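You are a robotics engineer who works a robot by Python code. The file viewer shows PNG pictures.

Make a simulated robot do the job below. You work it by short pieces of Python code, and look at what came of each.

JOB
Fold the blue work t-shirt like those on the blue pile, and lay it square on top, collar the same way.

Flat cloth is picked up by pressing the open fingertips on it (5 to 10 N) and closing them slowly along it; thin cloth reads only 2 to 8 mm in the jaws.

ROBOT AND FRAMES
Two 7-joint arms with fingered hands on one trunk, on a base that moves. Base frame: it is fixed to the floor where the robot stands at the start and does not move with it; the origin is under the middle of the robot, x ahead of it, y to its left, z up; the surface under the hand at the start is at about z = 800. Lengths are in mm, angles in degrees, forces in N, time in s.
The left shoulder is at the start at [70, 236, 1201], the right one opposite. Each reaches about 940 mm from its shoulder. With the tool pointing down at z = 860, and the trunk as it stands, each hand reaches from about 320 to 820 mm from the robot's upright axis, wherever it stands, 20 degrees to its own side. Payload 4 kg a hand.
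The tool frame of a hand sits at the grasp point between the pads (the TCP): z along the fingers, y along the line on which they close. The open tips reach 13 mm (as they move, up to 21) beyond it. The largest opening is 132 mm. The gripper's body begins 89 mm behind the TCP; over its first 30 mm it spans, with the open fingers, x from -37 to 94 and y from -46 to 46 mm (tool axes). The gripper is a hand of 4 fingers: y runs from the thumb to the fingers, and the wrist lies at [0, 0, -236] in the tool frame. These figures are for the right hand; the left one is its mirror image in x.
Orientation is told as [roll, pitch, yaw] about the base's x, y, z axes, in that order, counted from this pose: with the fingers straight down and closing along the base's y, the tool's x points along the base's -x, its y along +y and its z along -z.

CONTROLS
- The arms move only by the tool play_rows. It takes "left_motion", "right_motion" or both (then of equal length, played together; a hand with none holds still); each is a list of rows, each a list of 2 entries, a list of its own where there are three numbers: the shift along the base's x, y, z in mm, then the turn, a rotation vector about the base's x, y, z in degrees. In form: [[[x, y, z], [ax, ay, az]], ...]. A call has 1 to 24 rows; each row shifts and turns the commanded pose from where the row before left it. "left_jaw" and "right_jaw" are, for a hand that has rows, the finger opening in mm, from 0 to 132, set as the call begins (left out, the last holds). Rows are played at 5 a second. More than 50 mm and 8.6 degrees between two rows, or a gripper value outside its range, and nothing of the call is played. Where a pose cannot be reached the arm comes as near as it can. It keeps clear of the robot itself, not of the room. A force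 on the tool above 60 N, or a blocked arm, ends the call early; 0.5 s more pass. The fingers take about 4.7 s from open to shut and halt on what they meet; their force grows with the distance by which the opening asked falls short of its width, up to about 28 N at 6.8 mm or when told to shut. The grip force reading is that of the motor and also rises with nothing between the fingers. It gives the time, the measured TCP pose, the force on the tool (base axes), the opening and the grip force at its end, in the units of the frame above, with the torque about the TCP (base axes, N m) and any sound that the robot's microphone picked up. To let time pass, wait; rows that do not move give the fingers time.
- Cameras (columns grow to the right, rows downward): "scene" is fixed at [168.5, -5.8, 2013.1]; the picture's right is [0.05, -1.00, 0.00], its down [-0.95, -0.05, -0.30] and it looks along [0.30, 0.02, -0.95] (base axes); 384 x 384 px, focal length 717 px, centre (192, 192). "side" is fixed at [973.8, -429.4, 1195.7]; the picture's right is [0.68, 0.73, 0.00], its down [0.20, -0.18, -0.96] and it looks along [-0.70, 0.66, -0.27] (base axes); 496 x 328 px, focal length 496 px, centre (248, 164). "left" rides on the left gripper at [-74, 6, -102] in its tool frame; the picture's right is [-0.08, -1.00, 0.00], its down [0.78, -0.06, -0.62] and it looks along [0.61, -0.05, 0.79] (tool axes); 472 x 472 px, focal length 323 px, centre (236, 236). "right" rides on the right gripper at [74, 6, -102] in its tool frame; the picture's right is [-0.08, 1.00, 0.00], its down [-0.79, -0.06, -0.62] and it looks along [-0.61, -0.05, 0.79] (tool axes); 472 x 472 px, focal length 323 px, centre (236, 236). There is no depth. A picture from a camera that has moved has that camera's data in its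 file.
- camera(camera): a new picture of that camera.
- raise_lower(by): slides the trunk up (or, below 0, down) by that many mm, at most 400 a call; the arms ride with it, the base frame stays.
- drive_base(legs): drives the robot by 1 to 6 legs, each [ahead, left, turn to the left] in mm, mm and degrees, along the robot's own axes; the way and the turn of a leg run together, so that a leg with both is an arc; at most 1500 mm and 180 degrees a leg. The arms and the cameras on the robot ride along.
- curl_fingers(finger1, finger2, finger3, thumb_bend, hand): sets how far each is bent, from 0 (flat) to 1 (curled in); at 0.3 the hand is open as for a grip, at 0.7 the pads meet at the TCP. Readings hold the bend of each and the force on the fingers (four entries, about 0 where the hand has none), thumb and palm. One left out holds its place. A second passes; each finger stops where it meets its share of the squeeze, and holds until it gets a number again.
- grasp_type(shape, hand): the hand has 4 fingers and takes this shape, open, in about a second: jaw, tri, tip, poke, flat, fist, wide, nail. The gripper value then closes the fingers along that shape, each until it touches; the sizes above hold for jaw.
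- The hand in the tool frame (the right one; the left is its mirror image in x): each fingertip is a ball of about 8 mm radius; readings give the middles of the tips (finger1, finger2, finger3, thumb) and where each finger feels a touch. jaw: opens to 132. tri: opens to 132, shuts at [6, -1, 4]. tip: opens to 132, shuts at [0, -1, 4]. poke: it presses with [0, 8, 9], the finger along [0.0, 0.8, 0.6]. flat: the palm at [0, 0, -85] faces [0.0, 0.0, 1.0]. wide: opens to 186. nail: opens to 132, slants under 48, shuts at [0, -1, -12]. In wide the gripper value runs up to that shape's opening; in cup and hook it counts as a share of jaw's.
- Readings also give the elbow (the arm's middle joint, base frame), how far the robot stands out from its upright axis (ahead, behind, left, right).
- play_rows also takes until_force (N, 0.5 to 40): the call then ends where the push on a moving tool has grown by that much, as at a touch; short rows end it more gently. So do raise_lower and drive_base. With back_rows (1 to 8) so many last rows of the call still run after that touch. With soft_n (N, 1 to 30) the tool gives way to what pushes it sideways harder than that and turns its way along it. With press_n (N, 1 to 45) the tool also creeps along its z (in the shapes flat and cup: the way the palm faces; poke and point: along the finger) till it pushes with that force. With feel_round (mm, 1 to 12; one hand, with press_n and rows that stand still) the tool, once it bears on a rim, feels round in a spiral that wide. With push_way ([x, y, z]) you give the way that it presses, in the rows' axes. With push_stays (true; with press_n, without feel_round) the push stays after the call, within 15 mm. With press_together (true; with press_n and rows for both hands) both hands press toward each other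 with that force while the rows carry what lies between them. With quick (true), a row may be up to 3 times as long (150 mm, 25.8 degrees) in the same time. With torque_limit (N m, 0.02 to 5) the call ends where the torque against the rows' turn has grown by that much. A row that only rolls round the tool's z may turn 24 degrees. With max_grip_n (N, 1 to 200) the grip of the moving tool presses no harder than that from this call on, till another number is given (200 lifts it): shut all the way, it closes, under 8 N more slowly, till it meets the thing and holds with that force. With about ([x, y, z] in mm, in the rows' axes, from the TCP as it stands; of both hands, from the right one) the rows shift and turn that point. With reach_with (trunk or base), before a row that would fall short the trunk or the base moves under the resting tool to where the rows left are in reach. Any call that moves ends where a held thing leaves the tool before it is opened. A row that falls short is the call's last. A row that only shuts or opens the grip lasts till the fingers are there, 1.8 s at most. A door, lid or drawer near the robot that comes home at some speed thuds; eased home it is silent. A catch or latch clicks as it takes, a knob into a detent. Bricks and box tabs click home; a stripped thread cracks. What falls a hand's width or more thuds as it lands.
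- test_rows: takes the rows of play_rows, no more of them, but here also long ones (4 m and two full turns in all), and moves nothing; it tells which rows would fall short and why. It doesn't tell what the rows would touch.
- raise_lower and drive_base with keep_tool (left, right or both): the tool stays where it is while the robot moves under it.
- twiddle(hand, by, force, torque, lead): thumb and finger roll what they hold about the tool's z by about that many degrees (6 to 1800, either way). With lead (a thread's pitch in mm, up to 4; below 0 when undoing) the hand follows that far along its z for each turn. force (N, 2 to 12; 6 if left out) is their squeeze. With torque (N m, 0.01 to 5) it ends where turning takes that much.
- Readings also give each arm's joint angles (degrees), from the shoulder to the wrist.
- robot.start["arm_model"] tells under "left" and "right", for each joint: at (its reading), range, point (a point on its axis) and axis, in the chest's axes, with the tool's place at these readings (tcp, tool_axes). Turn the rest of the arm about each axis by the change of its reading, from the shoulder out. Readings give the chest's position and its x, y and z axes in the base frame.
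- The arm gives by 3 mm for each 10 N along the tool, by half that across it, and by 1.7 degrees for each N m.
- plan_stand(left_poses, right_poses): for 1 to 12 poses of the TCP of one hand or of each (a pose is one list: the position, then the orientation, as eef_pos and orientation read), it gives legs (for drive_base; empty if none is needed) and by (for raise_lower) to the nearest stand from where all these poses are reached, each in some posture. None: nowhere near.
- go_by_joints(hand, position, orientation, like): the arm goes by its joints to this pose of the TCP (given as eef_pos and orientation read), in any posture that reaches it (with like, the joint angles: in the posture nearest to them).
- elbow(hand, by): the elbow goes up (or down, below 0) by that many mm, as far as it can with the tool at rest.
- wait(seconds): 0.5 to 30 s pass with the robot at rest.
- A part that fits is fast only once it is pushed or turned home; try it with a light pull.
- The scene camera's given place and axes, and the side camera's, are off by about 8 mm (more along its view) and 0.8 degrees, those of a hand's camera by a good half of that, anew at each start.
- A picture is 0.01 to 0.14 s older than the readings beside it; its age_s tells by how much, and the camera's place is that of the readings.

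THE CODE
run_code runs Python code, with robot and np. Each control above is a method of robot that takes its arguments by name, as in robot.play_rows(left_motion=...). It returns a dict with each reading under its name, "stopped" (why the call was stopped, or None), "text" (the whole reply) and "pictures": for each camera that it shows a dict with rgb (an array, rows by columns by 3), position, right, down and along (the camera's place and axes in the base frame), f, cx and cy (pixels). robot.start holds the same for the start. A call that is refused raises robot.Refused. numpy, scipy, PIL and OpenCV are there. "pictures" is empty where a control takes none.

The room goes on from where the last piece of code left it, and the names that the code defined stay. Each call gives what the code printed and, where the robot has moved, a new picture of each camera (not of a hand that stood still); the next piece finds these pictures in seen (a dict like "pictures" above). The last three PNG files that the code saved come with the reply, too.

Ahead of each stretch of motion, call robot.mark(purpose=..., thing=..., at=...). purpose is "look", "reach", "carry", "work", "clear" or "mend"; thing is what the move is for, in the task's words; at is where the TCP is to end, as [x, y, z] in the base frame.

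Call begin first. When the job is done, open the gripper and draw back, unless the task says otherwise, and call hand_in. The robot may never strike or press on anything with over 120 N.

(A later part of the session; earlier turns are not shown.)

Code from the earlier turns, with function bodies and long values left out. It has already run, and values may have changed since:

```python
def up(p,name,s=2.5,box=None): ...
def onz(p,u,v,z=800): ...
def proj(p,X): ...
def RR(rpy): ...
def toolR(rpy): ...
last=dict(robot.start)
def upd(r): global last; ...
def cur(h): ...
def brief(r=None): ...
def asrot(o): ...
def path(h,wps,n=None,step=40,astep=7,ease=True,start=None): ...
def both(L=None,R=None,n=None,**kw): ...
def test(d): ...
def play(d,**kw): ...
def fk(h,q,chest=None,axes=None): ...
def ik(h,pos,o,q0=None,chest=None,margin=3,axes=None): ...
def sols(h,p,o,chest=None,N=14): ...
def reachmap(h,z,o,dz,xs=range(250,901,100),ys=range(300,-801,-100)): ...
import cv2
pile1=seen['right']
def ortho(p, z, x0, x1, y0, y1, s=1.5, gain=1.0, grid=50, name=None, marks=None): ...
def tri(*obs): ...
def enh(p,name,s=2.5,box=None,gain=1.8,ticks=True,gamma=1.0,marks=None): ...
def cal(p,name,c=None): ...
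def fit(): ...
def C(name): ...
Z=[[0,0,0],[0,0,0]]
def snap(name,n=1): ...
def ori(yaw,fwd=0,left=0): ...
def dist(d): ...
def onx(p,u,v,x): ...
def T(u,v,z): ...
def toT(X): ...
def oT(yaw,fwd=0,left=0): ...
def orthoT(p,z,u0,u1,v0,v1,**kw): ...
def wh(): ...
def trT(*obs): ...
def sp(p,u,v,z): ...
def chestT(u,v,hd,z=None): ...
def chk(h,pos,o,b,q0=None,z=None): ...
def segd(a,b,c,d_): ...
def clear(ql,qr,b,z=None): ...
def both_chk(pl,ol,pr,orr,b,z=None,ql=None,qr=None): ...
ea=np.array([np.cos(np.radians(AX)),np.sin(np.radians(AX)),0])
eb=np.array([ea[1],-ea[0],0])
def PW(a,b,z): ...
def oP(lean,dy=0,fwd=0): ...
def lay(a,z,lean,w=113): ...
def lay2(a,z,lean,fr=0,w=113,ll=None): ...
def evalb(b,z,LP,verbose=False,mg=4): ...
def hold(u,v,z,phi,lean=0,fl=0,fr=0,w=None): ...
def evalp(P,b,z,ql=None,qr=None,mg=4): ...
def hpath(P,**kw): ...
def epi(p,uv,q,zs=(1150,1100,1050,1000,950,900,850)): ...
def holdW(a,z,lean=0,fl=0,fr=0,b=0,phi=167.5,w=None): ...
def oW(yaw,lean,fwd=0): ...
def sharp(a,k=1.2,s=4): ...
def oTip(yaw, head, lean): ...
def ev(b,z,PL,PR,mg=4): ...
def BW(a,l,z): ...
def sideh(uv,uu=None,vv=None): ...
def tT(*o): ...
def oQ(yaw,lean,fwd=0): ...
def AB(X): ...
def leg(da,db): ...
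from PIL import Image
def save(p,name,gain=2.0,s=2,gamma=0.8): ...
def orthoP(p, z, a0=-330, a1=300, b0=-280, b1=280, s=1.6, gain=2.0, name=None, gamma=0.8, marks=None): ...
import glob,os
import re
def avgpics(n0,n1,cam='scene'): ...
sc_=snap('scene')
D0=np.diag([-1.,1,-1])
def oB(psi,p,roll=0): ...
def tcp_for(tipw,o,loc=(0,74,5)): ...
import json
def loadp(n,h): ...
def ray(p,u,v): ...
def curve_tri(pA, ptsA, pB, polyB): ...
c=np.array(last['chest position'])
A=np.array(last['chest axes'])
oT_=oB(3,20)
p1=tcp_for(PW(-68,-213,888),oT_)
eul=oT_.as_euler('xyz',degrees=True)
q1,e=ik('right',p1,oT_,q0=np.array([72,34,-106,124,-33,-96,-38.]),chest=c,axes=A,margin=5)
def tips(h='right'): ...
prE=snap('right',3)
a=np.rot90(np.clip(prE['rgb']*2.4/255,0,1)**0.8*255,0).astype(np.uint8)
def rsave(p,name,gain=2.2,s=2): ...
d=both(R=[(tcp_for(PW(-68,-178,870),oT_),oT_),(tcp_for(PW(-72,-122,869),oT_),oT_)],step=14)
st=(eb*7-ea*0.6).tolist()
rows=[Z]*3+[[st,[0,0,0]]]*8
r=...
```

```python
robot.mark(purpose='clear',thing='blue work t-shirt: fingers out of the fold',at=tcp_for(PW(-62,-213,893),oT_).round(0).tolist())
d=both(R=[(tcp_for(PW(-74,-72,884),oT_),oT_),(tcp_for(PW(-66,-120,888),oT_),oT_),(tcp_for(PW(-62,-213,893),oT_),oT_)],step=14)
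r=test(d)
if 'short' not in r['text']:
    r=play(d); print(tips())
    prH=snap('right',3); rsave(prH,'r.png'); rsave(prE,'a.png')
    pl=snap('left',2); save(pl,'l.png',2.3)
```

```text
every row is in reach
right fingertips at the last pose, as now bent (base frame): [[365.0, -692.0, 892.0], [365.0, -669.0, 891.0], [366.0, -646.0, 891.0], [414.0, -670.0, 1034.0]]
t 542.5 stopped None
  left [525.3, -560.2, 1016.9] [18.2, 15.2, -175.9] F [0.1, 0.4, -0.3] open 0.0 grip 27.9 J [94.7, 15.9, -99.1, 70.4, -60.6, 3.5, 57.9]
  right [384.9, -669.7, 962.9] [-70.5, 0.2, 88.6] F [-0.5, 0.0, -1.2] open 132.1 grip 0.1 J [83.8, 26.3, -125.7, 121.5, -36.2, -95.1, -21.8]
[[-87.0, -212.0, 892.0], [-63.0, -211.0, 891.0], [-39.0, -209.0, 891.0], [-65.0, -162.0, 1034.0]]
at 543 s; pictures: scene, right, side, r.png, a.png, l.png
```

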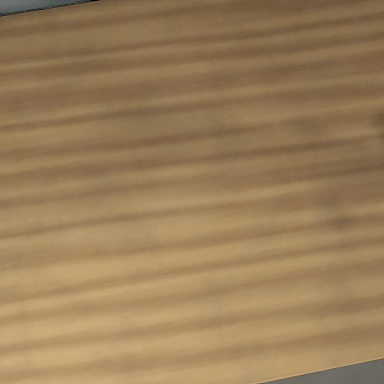

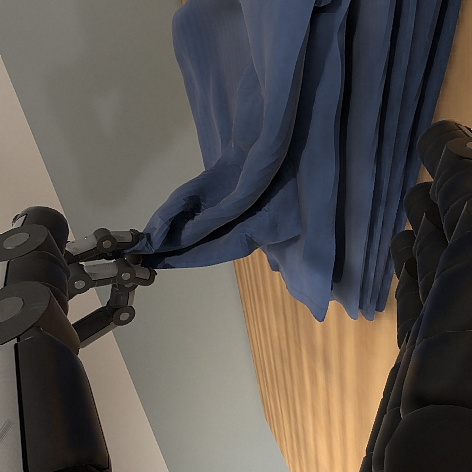

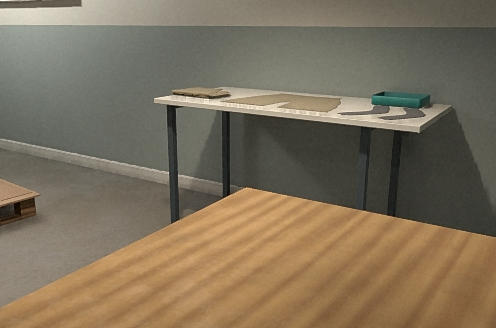

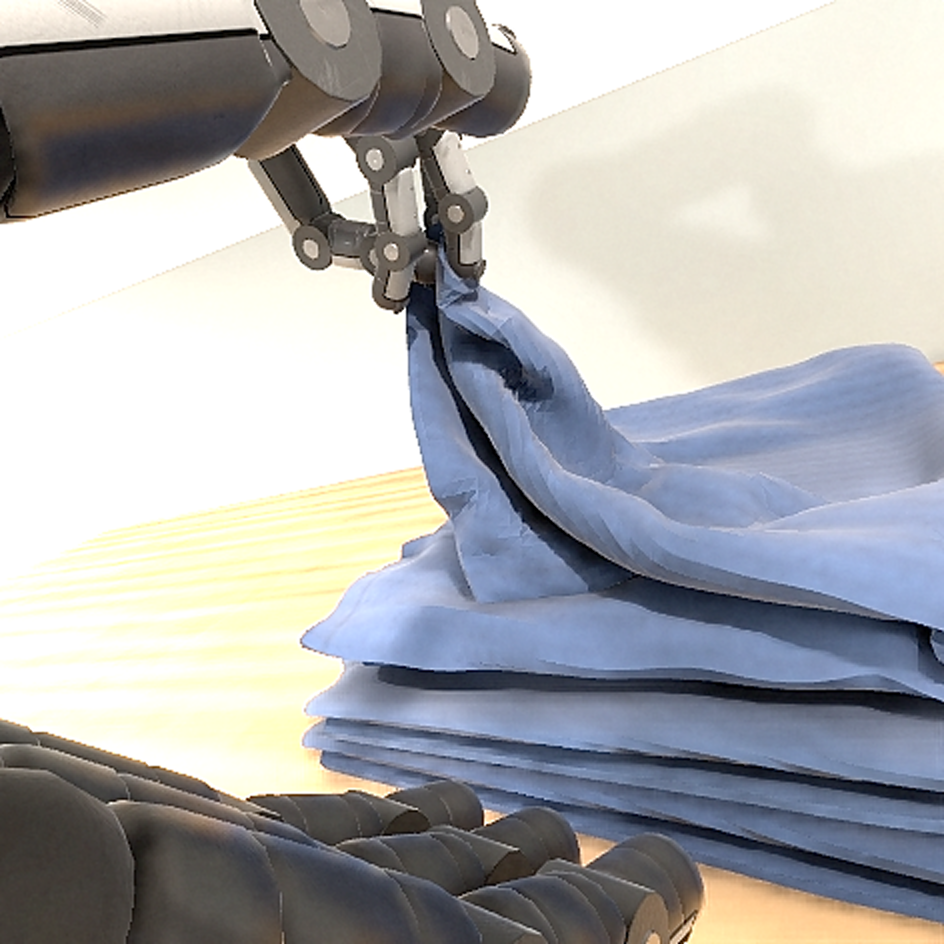

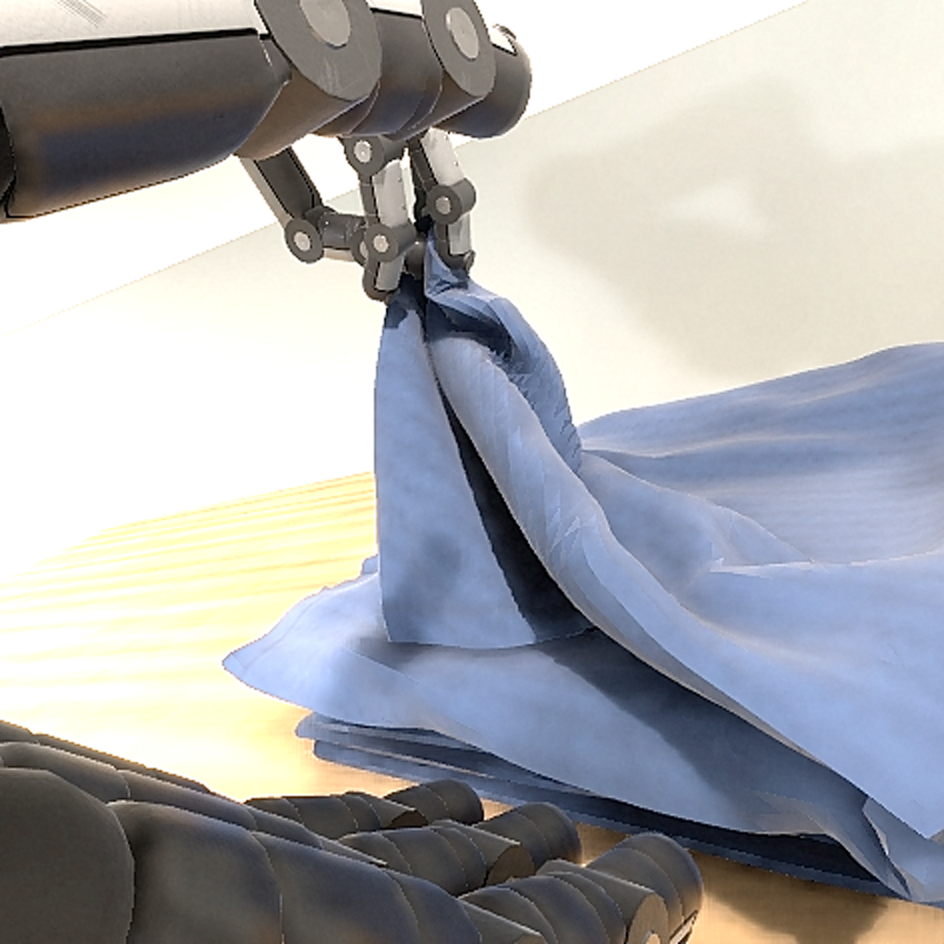

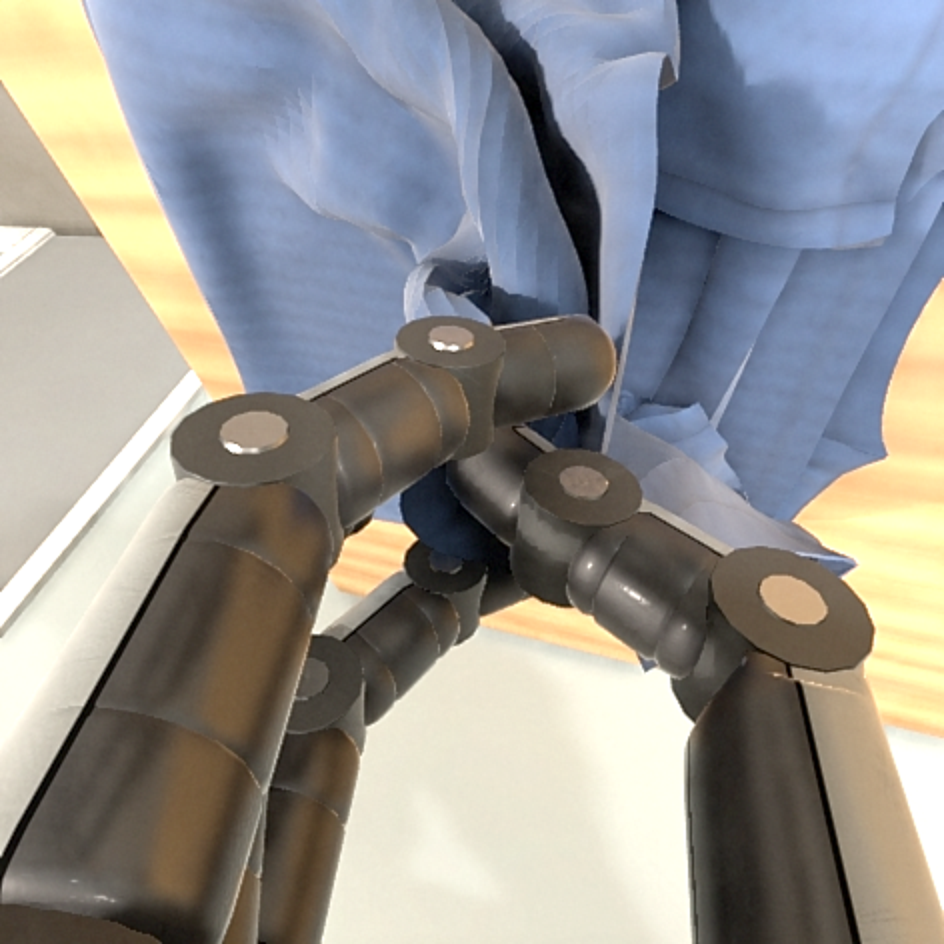

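```python
nums=sorted(int(re.findall(r'(\d+)_',f)[0]) for f in glob.glob('pics/*_left.json'))
print(nums[-12:])
for n in nums[-8:]:
    p=loadp(n,'left'); print(n,AB(p['position']))
plb=cal(loadp(nums[-3],'left'),'left')
a_=orthoP(plb,870,a0=-260,a1=260,b0=-200,b1=330,gain=2.2,s=1.3); b_=orthoP(pl,870,a0=-260,a1=260,b0=-200,b1=330,gain=2.2,s=1.3); Image.fromarray(np.hstack([a_,b_])).save('ol.png')
a_=orthoP(prE,858,a0=-260,a1=260,b0=-220,b1=200,gain=2.2,s=1.3); b_=orthoP(prH,858,a0=-260,a1=260,b0=-220,b1=200,gain=2.2,s=1.3); Image.fromarray(np.hstack([a_,b_])).save('or.png')
```

```text
[1439, 1445, 1446, 1447, 1450, 1460, 1465, 1472, 1478, 1484, 1485, 1486]
1450 [  63. -145. 1092.]
1460 [  63. -145. 1092.]
1465 [  63. -145. 1092.]
1472 [  64. -145. 1092.]
1478 [  64. -145. 1093.]
1484 [  63. -145. 1092.]
1485 [  63. -145. 1092.]
1486 [  63. -145. 1092.]
at 543 s; pictures: ol.png, or.png
```

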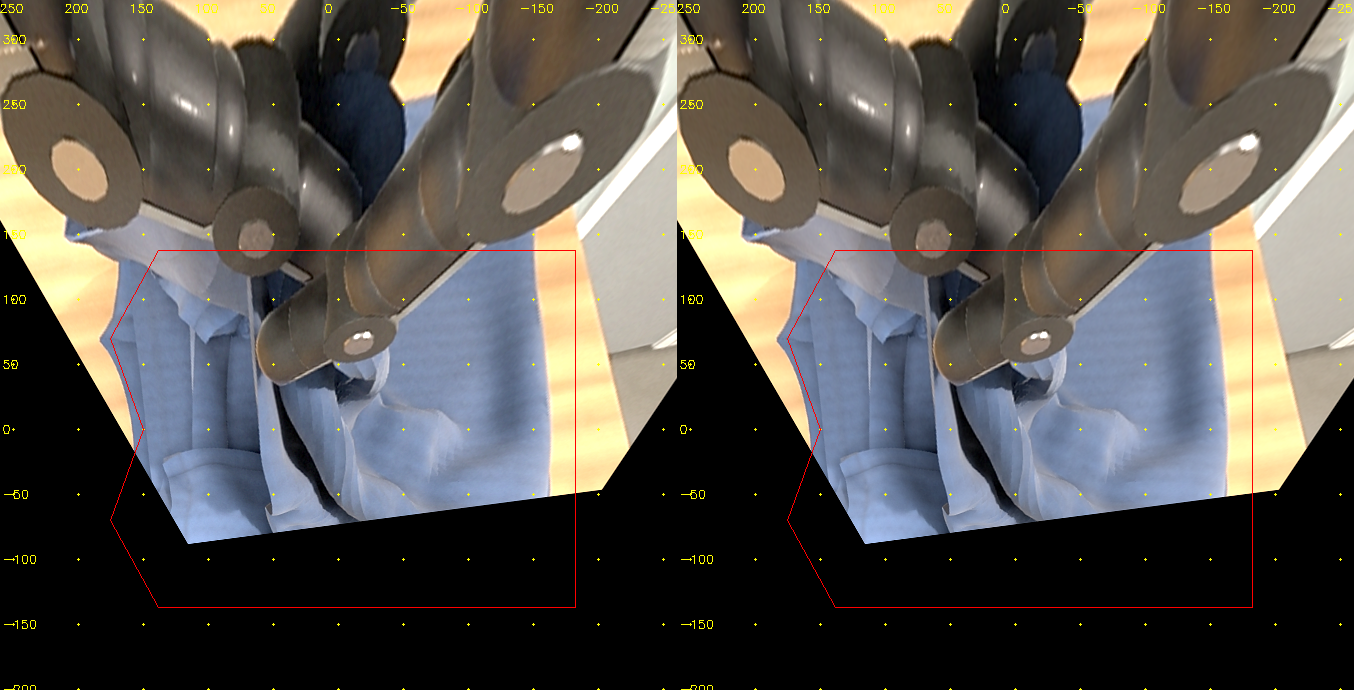

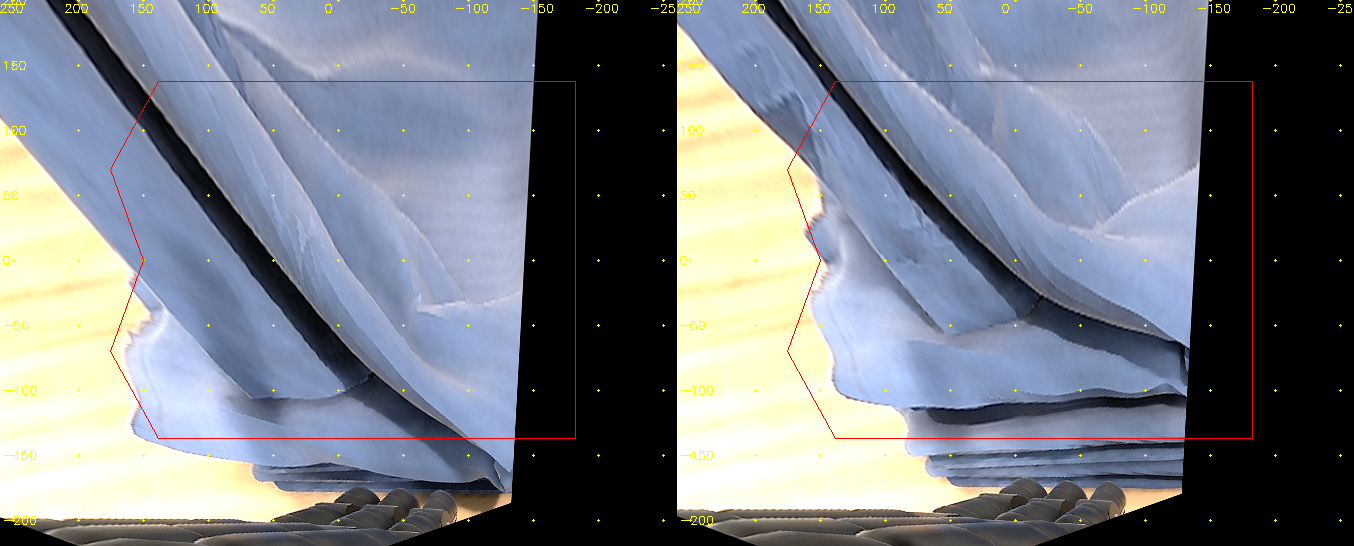

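```python
plb=cal(loadp(1465,'left'),'left')
a_=orthoP(plb,870,a0=-260,a1=260,b0=-120,b1=330,gain=2.2,s=1.3); b_=orthoP(pl,870,a0=-260,a1=260,b0=-120,b1=330,gain=2.2,s=1.3); Image.fromarray(np.hstack([a_,b_])).save('ol.png')
Image.fromarray(np.hstack([enh(plb,None,s=1.5,gain=2.4),enh(pl,None,s=1.5,gain=2.4)])).save('a.png')
```

```text
at 543 s; pictures: ol.png, a.png
```

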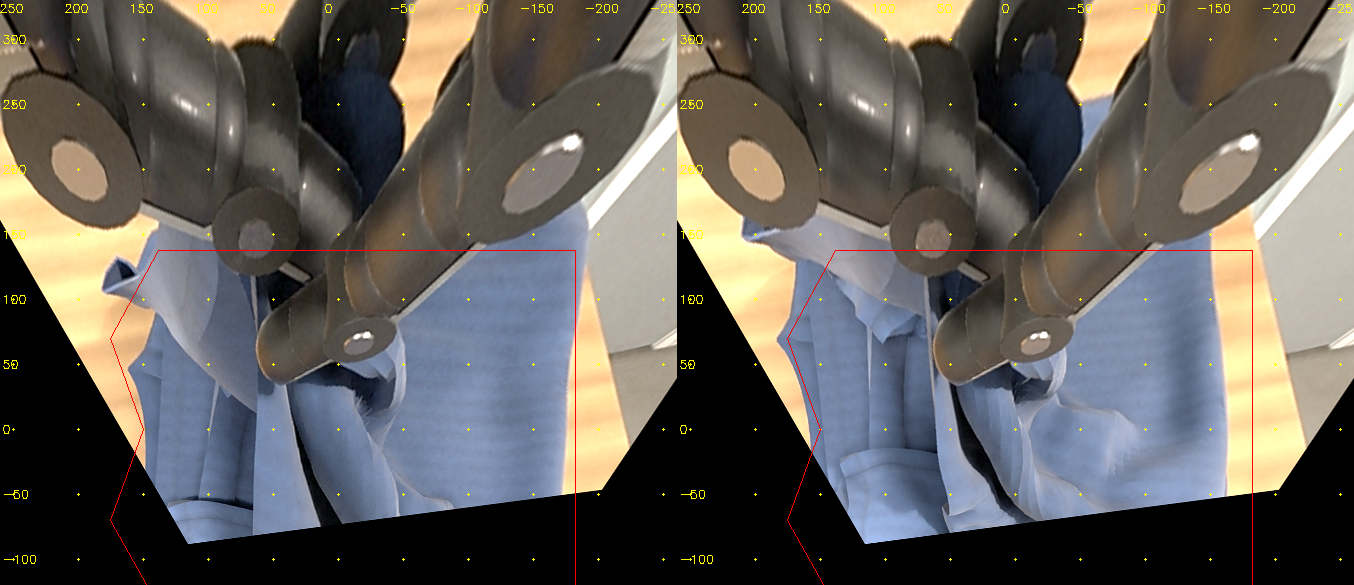

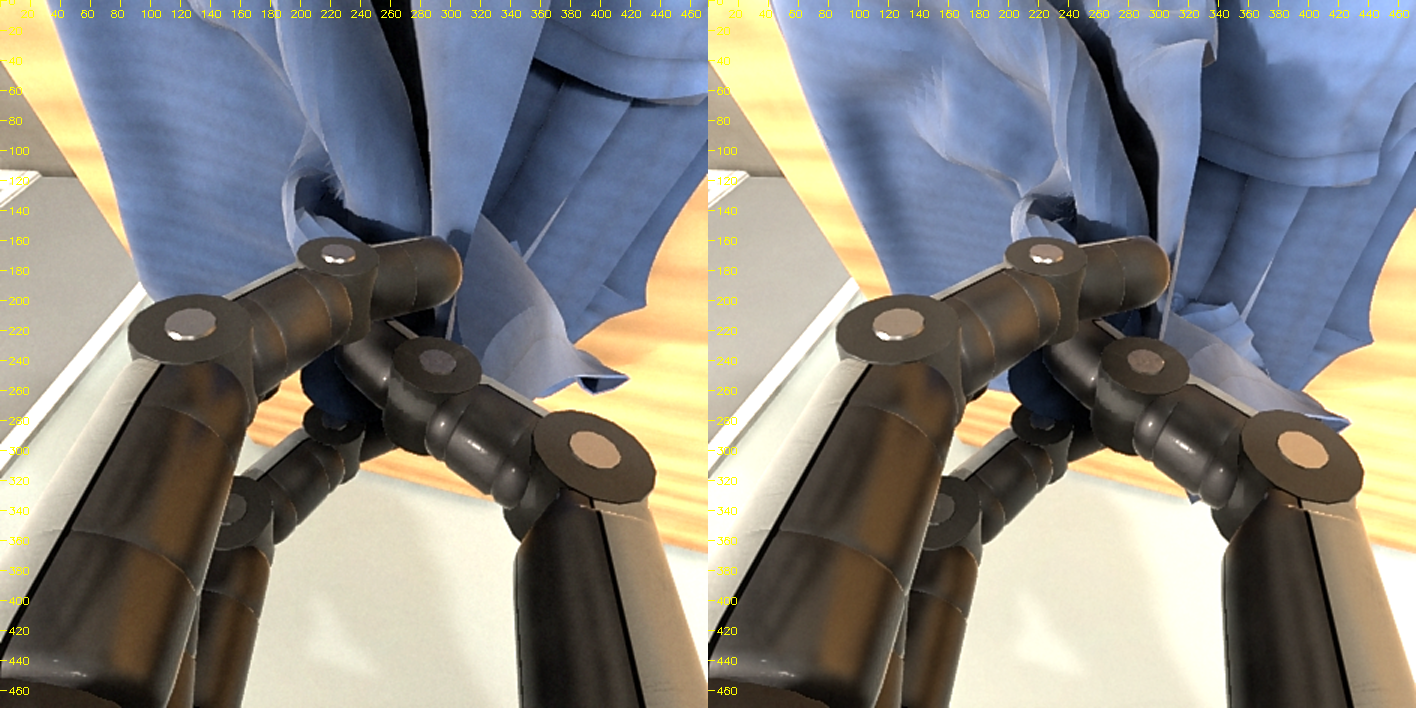

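```python
oU=oQ(90,8,12)
print((oU.as_matrix()@D0).round(2))
p1=PW(-135,-150,1085)
d=both(R=[(PW(-90,-195,1020),None),(p1,oU)],step=36,astep=7)
d=both(R=[(PW(-95,-190,1025),oB(0,45)),(p1,oU)],step=36,astep=7)
print(len(d['right_motion'])); r=test(d)
for x in (-170,-20,30):
    u,v,_=toT([x,-570,0]); c_,A_=chestT(u,v,-14.3)
    for pp_,o_ in [(PW(-135,-150+(x+170),1085),oU),(PW(-110,40,875),oQ(90,0,5)),(PW(-110,0,875),oQ(90,0,5))]:
        q,e=ik('right',pp_,o_,q0=np.array([100,20,-115,110,-60,10,0.]),chest=c_,axes=A_,margin=5); print(x,AB(pp_),q.round(0),round(e,1))
```

```text
[[ 0.  -1.   0.2]
 [-1.  -0.1 -0.1]
 [ 0.1 -0.2 -1. ]]
11
right hand would fall short: row 8, 9, 10, 11 (row 8: joint 6 at its end (1 is at the shoulder); short by 10.0 mm and 4.0 degrees; another posture of the arm reaches the last pose; with reach_with the robot looks for a place from which the rows are in reach)
right fingertips at the last pose, as now bent (base frame): [[357.0, -766.0, 1068.0], [355.0, -744.0, 1065.0], [356.0, -721.0, 1062.0], [503.0, -736.0, 1097.0]]
-170 [-135. -150. 1085.] [ 120.   23. -122.   97.  -71.   12.  -22.] 0.0
-170 [-110.   40.  875.] [  83.   -6. -142.   17.  -50.   39.  -45.] 39.3
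-170 [-110.    0.  875.] [  83.   -7. -142.   19.  -53.   40.  -46.] 11.3
-20 [-135.   -0. 1085.] [ 120.   22. -121.   96.  -71.   12.  -21.] 0.0
-20 [-110.   40.  875.] [  97.   13. -131.   71.  -51.   14.  -29.] 0.0
-20 [-110.    0.  875.] [  98.   18. -129.   83.  -53.    8.  -26.] 0.0
30 [-135.   50. 1085.] [ 120.   22. -121.   96.  -71.   12.  -21.] 0.0
30 [-110.   40.  875.] [  98.   19. -128.   85.  -53.    6.  -24.] 0.0
30 [-110.    0.  875.] [  99.   22. -127.   95.  -54.    1.  -20.] 0.0
at 543 s; pictures: scene, side
```

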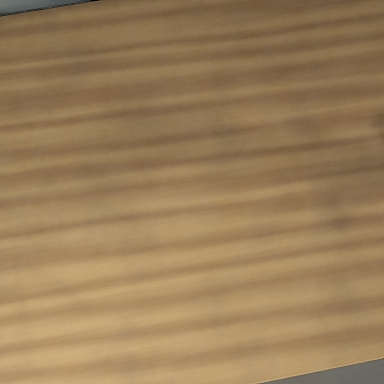

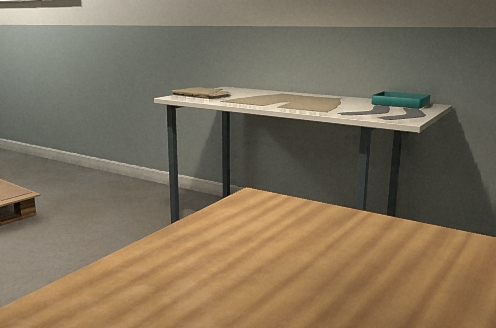

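```python
c=np.array(last['chest position']); A=np.array(last['chest axes']); q0=np.array(last['right_joint angles'])
p1=PW(-135,-160,1090)
q1,e=ik('right',p1,oU,q0=np.array([120,25,-120,100,-70,12,-22.]),chest=c,axes=A,margin=5); print(q1.round(0),e)
for s in np.linspace(0,1,9):
    q=q0+(q1-q0)*s; p,Tm,pts=fk('right',q,c,A)
    print('  ',AB(p),'tip',AB(p+Tm@np.array([0,74,5])),'thumb',AB(p+Tm@np.array([0,-76,4])),'cam',AB(p+Tm@np.array([94,6,-102])),'wrist',AB(pts[5]))
```

```text
[ 122.   25. -121.  100.  -72.   11.  -20.] 0.0002916497894587177
   [ -64. -193.  966.] tip [ -63. -212.  894.] thumb [ -66. -164. 1036.] cam [-152. -296.  994.] wrist [ -51. -416. 1043.]
   [ -58. -165.  961.] tip [ -62. -193.  892.] thumb [ -55. -129. 1028.] cam [-152. -259. 1004.] wrist [ -56. -379. 1062.]
   [ -60. -144.  960.] tip [ -68. -179.  895.] thumb [ -52. -100. 1022.] cam [-155. -228. 1018.] wrist [ -62. -344. 1086.]
   [ -69. -128.  965.] tip [ -80. -170.  906.] thumb [ -57.  -78. 1021.] cam [-162. -202. 1037.] wrist [ -67. -312. 1114.]
   [ -82. -119.  977.] tip [ -96. -169.  923.] thumb [ -68.  -62. 1025.] cam [-172. -184. 1061.] wrist [ -74. -282. 1148.]
   [ -98. -118.  995.] tip [-112. -175.  949.] thumb [ -85.  -55. 1035.] cam [-184. -173. 1090.] wrist [ -81. -257. 1186.]
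   [-114. -124. 1020.] tip [-126. -187.  982.] thumb [-103.  -56. 1051.] cam [-196. -170. 1123.] wrist [ -88. -236. 1227.]
   [-127. -139. 1052.] tip [-135. -206. 1023.] thumb [-121.  -66. 1074.] cam [-207. -175. 1160.] wrist [ -95. -220. 1272.]
   [-135. -160. 1090.] tip [-137. -231. 1070.] thumb [-134.  -85. 1102.] cam [-214. -188. 1201.] wrist [-102. -209. 1319.]
at 543 s; pictures: none, as the robot has not moved
```

```python
robot.mark(purpose='mend',thing='blue work t-shirt: slide the packet back square on the pile',at=PW(-135,10,1090).round(0).tolist())
r=upd(robot.go_by_joints(hand='right',position=p1.tolist(),orientation=oU.as_euler('xyz',degrees=True).tolist(),like=q1.tolist())); brief(r)
prI=snap('right',3)
r=upd(robot.drive_base(legs=[[175,0,0]],keep_tool='left')); brief(r); print(last['robot x, y, heading'],last['left_fingertips'])
prJ=snap('right',3)
save(prJ,'r.png',2.0)
orthoP(prI,866,gain=2.2,name='oa.png'); orthoP(prJ,866,gain=2.2,name='ob.png'); print(AB(prI['position']),AB(prJ['position']))
```

```text
t 545.6 stopped None
  left [525.4, -560.3, 1016.9] [18.2, 15.2, -175.9] F [-0.2, 0.1, -0.1] open 0.0 grip 27.6 J [94.7, 16.0, -99.1, 70.5, -60.6, 3.5, 57.9]
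  right [417.1, -740.3, 1090.0] [-12.2, 7.9, 91.1] F [-0.5, -0.1, -1.2] open 132.1 grip 0.0 J [122.4, 25.2, -120.7, 101.2, -72.5, 11.1, -19.8]
t 549.8 stopped None
  left [526.3, -560.3, 1016.7] [18.2, 15.2, -175.9] F [-0.2, 0.2, 0.0] open 0.0 grip 27.9 J [93.9, 28.6, -94.5, 113.4, -67.2, -12.1, 84.3]
  right [593.0, -739.1, 1089.6] [-12.2, 7.9, 91.1] F [-0.7, 0.3, -1.2] open 132.1 grip 0.1 J [122.5, 25.1, -120.6, 101.1, -72.6, 11.2, -19.9]
[3.5, -566.6, 0.5] [[-23.2, -11.5, -2.0], [-0.5, 13.0, 8.1], [22.8, -13.2, -0.6], [0.1, -2.1, -0.9]]
[-195. -189. 1196.] [-199.  -14. 1196.]
at 550 s; pictures: scene, right, side, r.png, oa.png, ob.png
```

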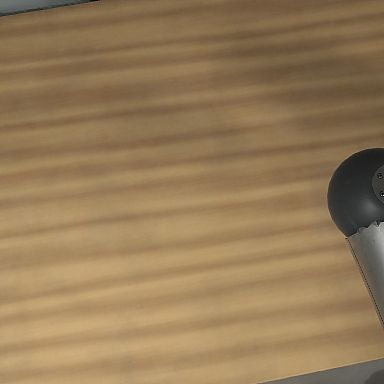

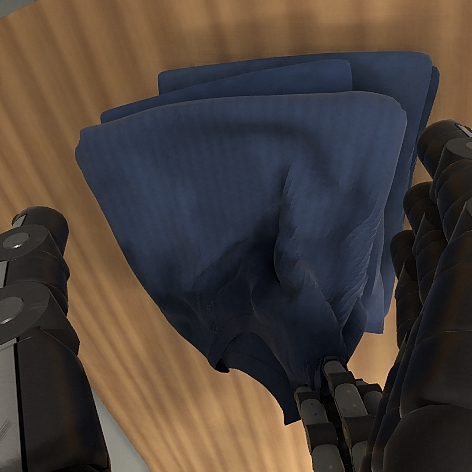

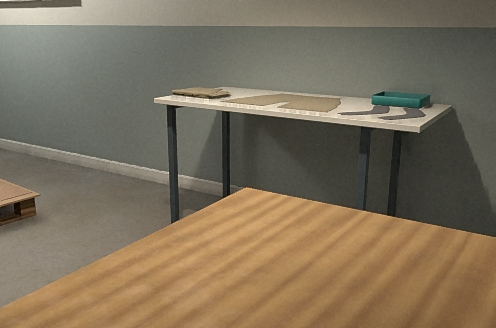

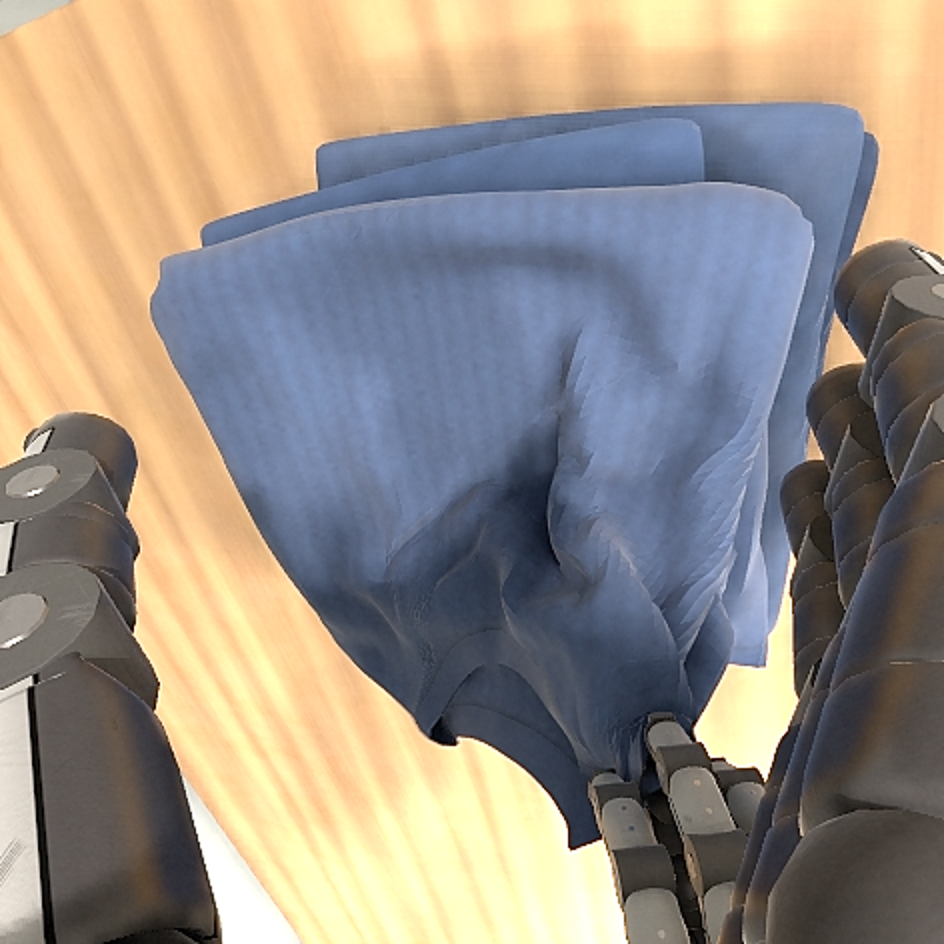

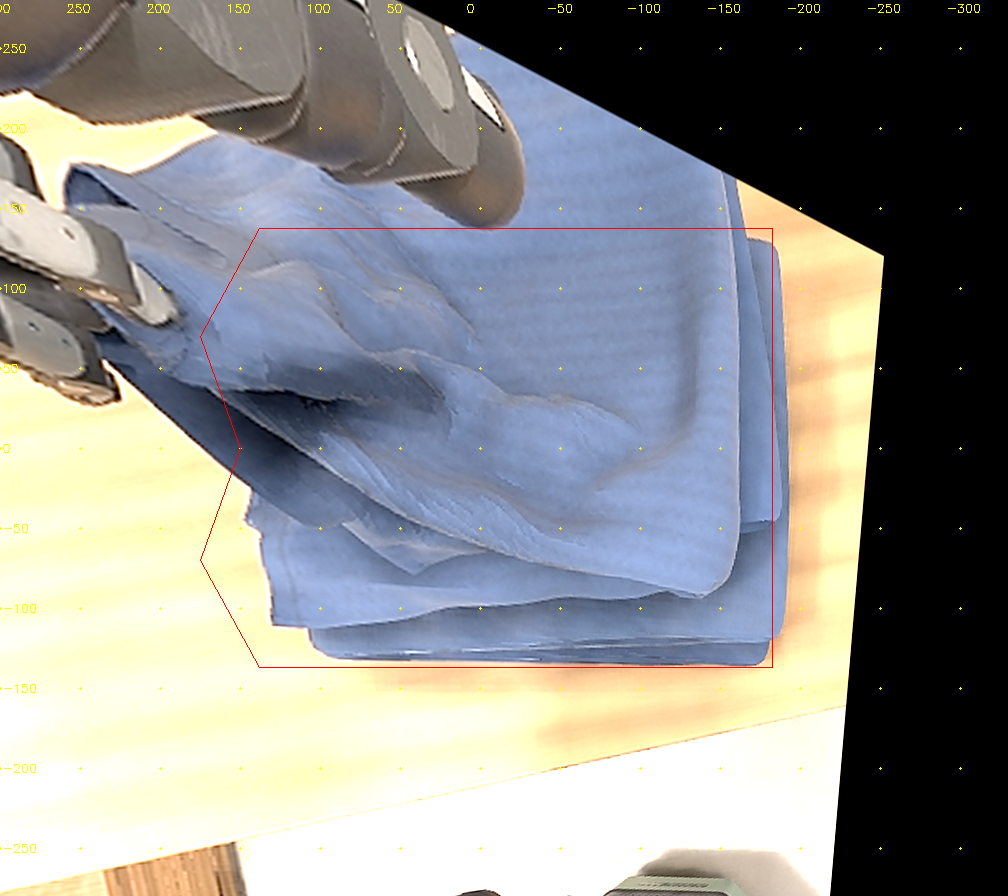

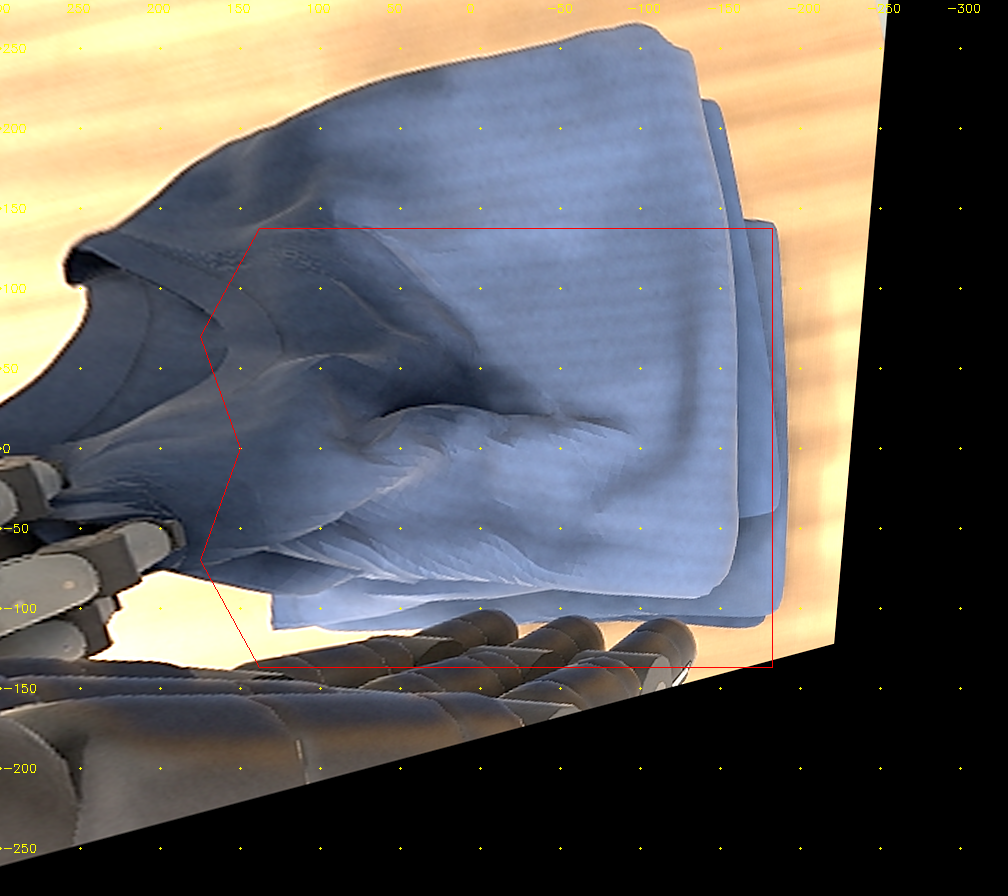

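```python
c2=[]
for f in glob.glob('pics/*.json'):
    if 'left' in f or 'right' in f:
        j=json.load(open(f)); n=int(re.findall(r'(\d+)_',f)[0])
        if n>1375: continue
        P=np.array(j['position']); al=np.array(j['along']); ri=np.array(j['right']); dn=np.array(j['down'])
        d_=PW(0,0,848)-P; zc=d_@al
        if zc>0 and abs(d_@ri/zc)<0.55 and abs(d_@dn/zc)<0.6 and np.linalg.norm(d_)<800: c2.append((n,f.split('_')[1][:-5],AB(P).tolist()))
c2.sort(); u=[];
for x in c2:
    if not u or u[-1][1:]!=x[1:]: u.append(x)
print(u)
print(AB(pile1['position']))
a_=orthoP(pile1,848,a0=-260,a1=260,b0=-220,b1=220,gain=2.2,s=1.3); b_=orthoP(cal(loadp(631,'right'),'right'),848,a0=-260,a1=260,b0=-220,b1=220,gain=2.2,s=1.3); Image.fromarray(np.hstack([a_,b_])).save('ol.png')
a_=orthoP(prI,848,a0=-260,a1=200,b0=-200,b1=300,gain=2.2,s=1.5); b_=orthoP(prJ,848,a0=-260,a1=200,b0=-200,b1=300,gain=2.2,s=1.5); Image.fromarray(np.hstack([a_,b_])).save('or.png')
```

```text
[(15, 'right', [220.0, -3.0, 1293.0]), (578, 'left', [365.0, 52.0, 1301.0]), (579, 'left', [365.0, 51.0, 1301.0]), (627, 'left', [186.0, -222.0, 1322.0]), (628, 'left', [191.0, -222.0, 1323.0]), (629, 'right', [193.0, 117.0, 1333.0]), (630, 'right', [190.0, 118.0, 1332.0]), (631, 'left', [187.0, -223.0, 1322.0]), (631, 'right', [191.0, 117.0, 1333.0]), (1337, 'left', [257.0, -174.0, 1148.0]), (1339, 'left', [257.0, -173.0, 1148.0]), (1340, 'left', [257.0, -174.0, 1148.0])]
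[ 220.   -3. 1293.]
at 550 s; pictures: ol.png, or.png
```

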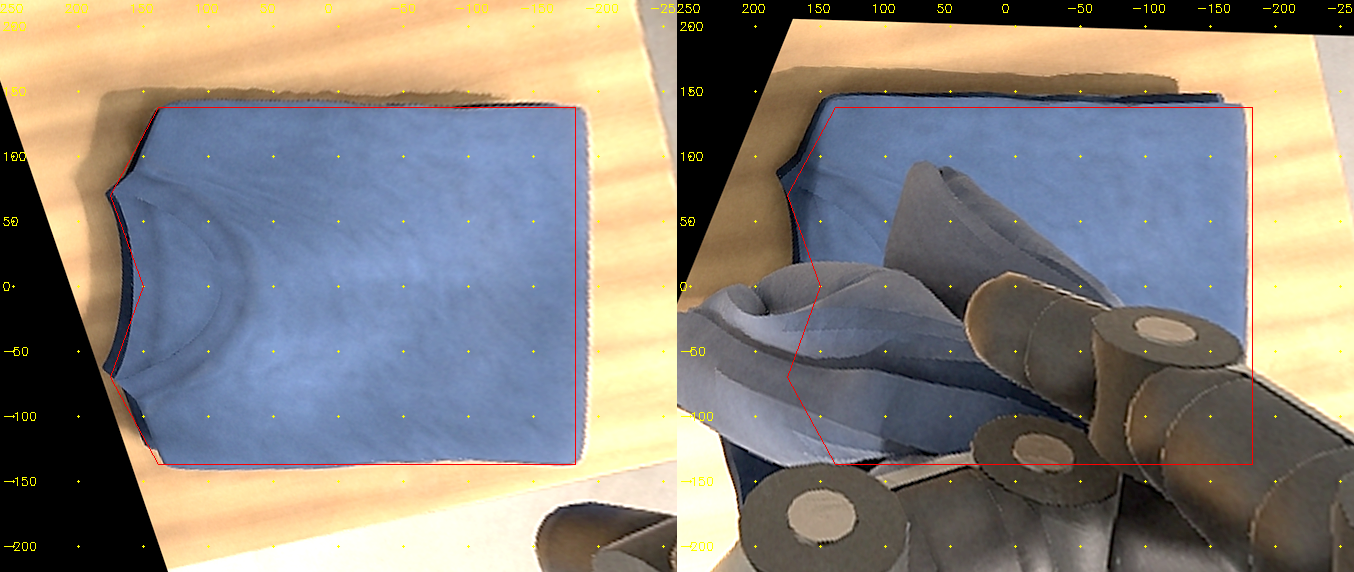

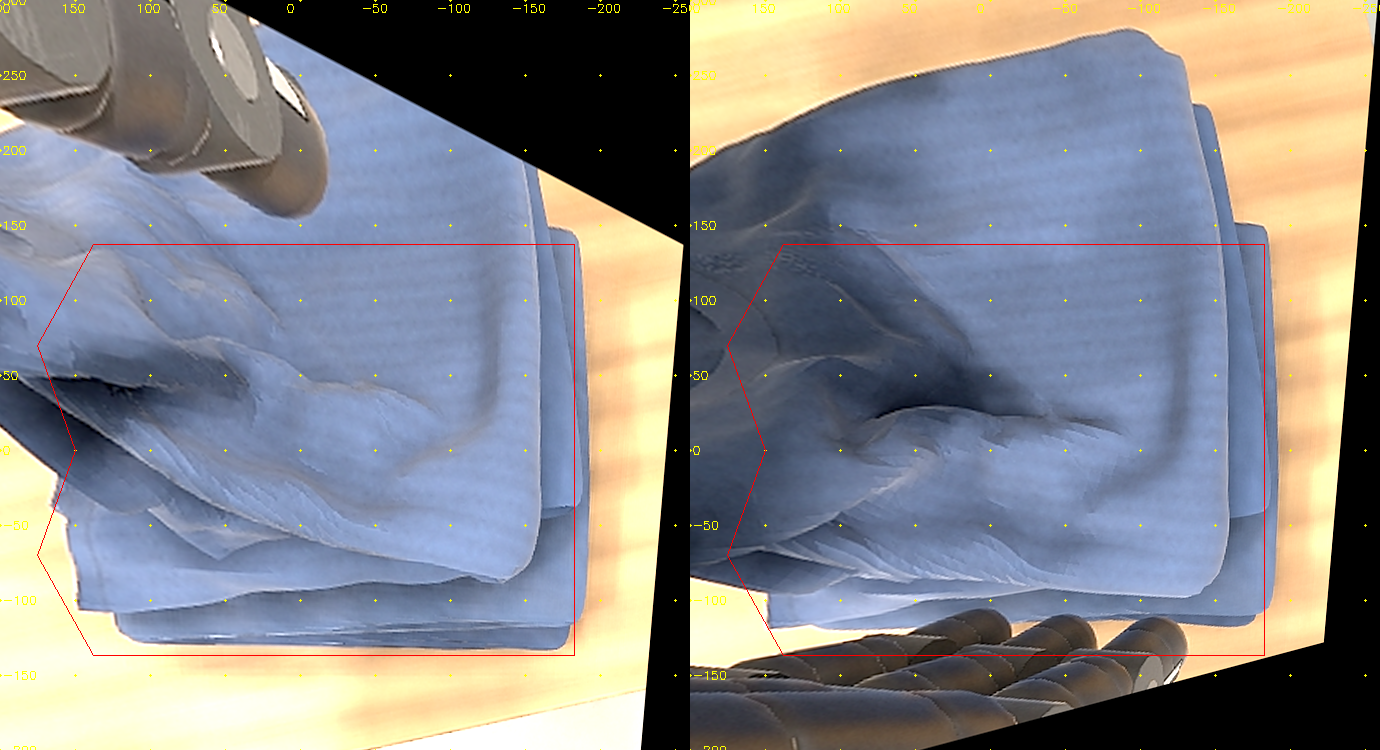

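```python
def oldS(n,n1=None):
    q=dict(sc_); q['rgb'],k=avgpics(n,n1 or n); return q
ims=[orthoT(oldS(n),805,200,850,-420,260,s=1.0,gain=2.0) for n in (193,228,283,298)]
Image.fromarray(np.vstack([np.hstack(ims[:2]),np.hstack(ims[2:])])).save('a.png')
ims=[orthoT(oldS(n),805,200,850,-420,260,s=1.0,gain=2.0) for n in (205,237,436,559)]
Image.fromarray(np.vstack([np.hstack(ims[:2]),np.hstack(ims[2:])])).save('b.png')
```

```text
at 550 s; pictures: a.png, b.png
```

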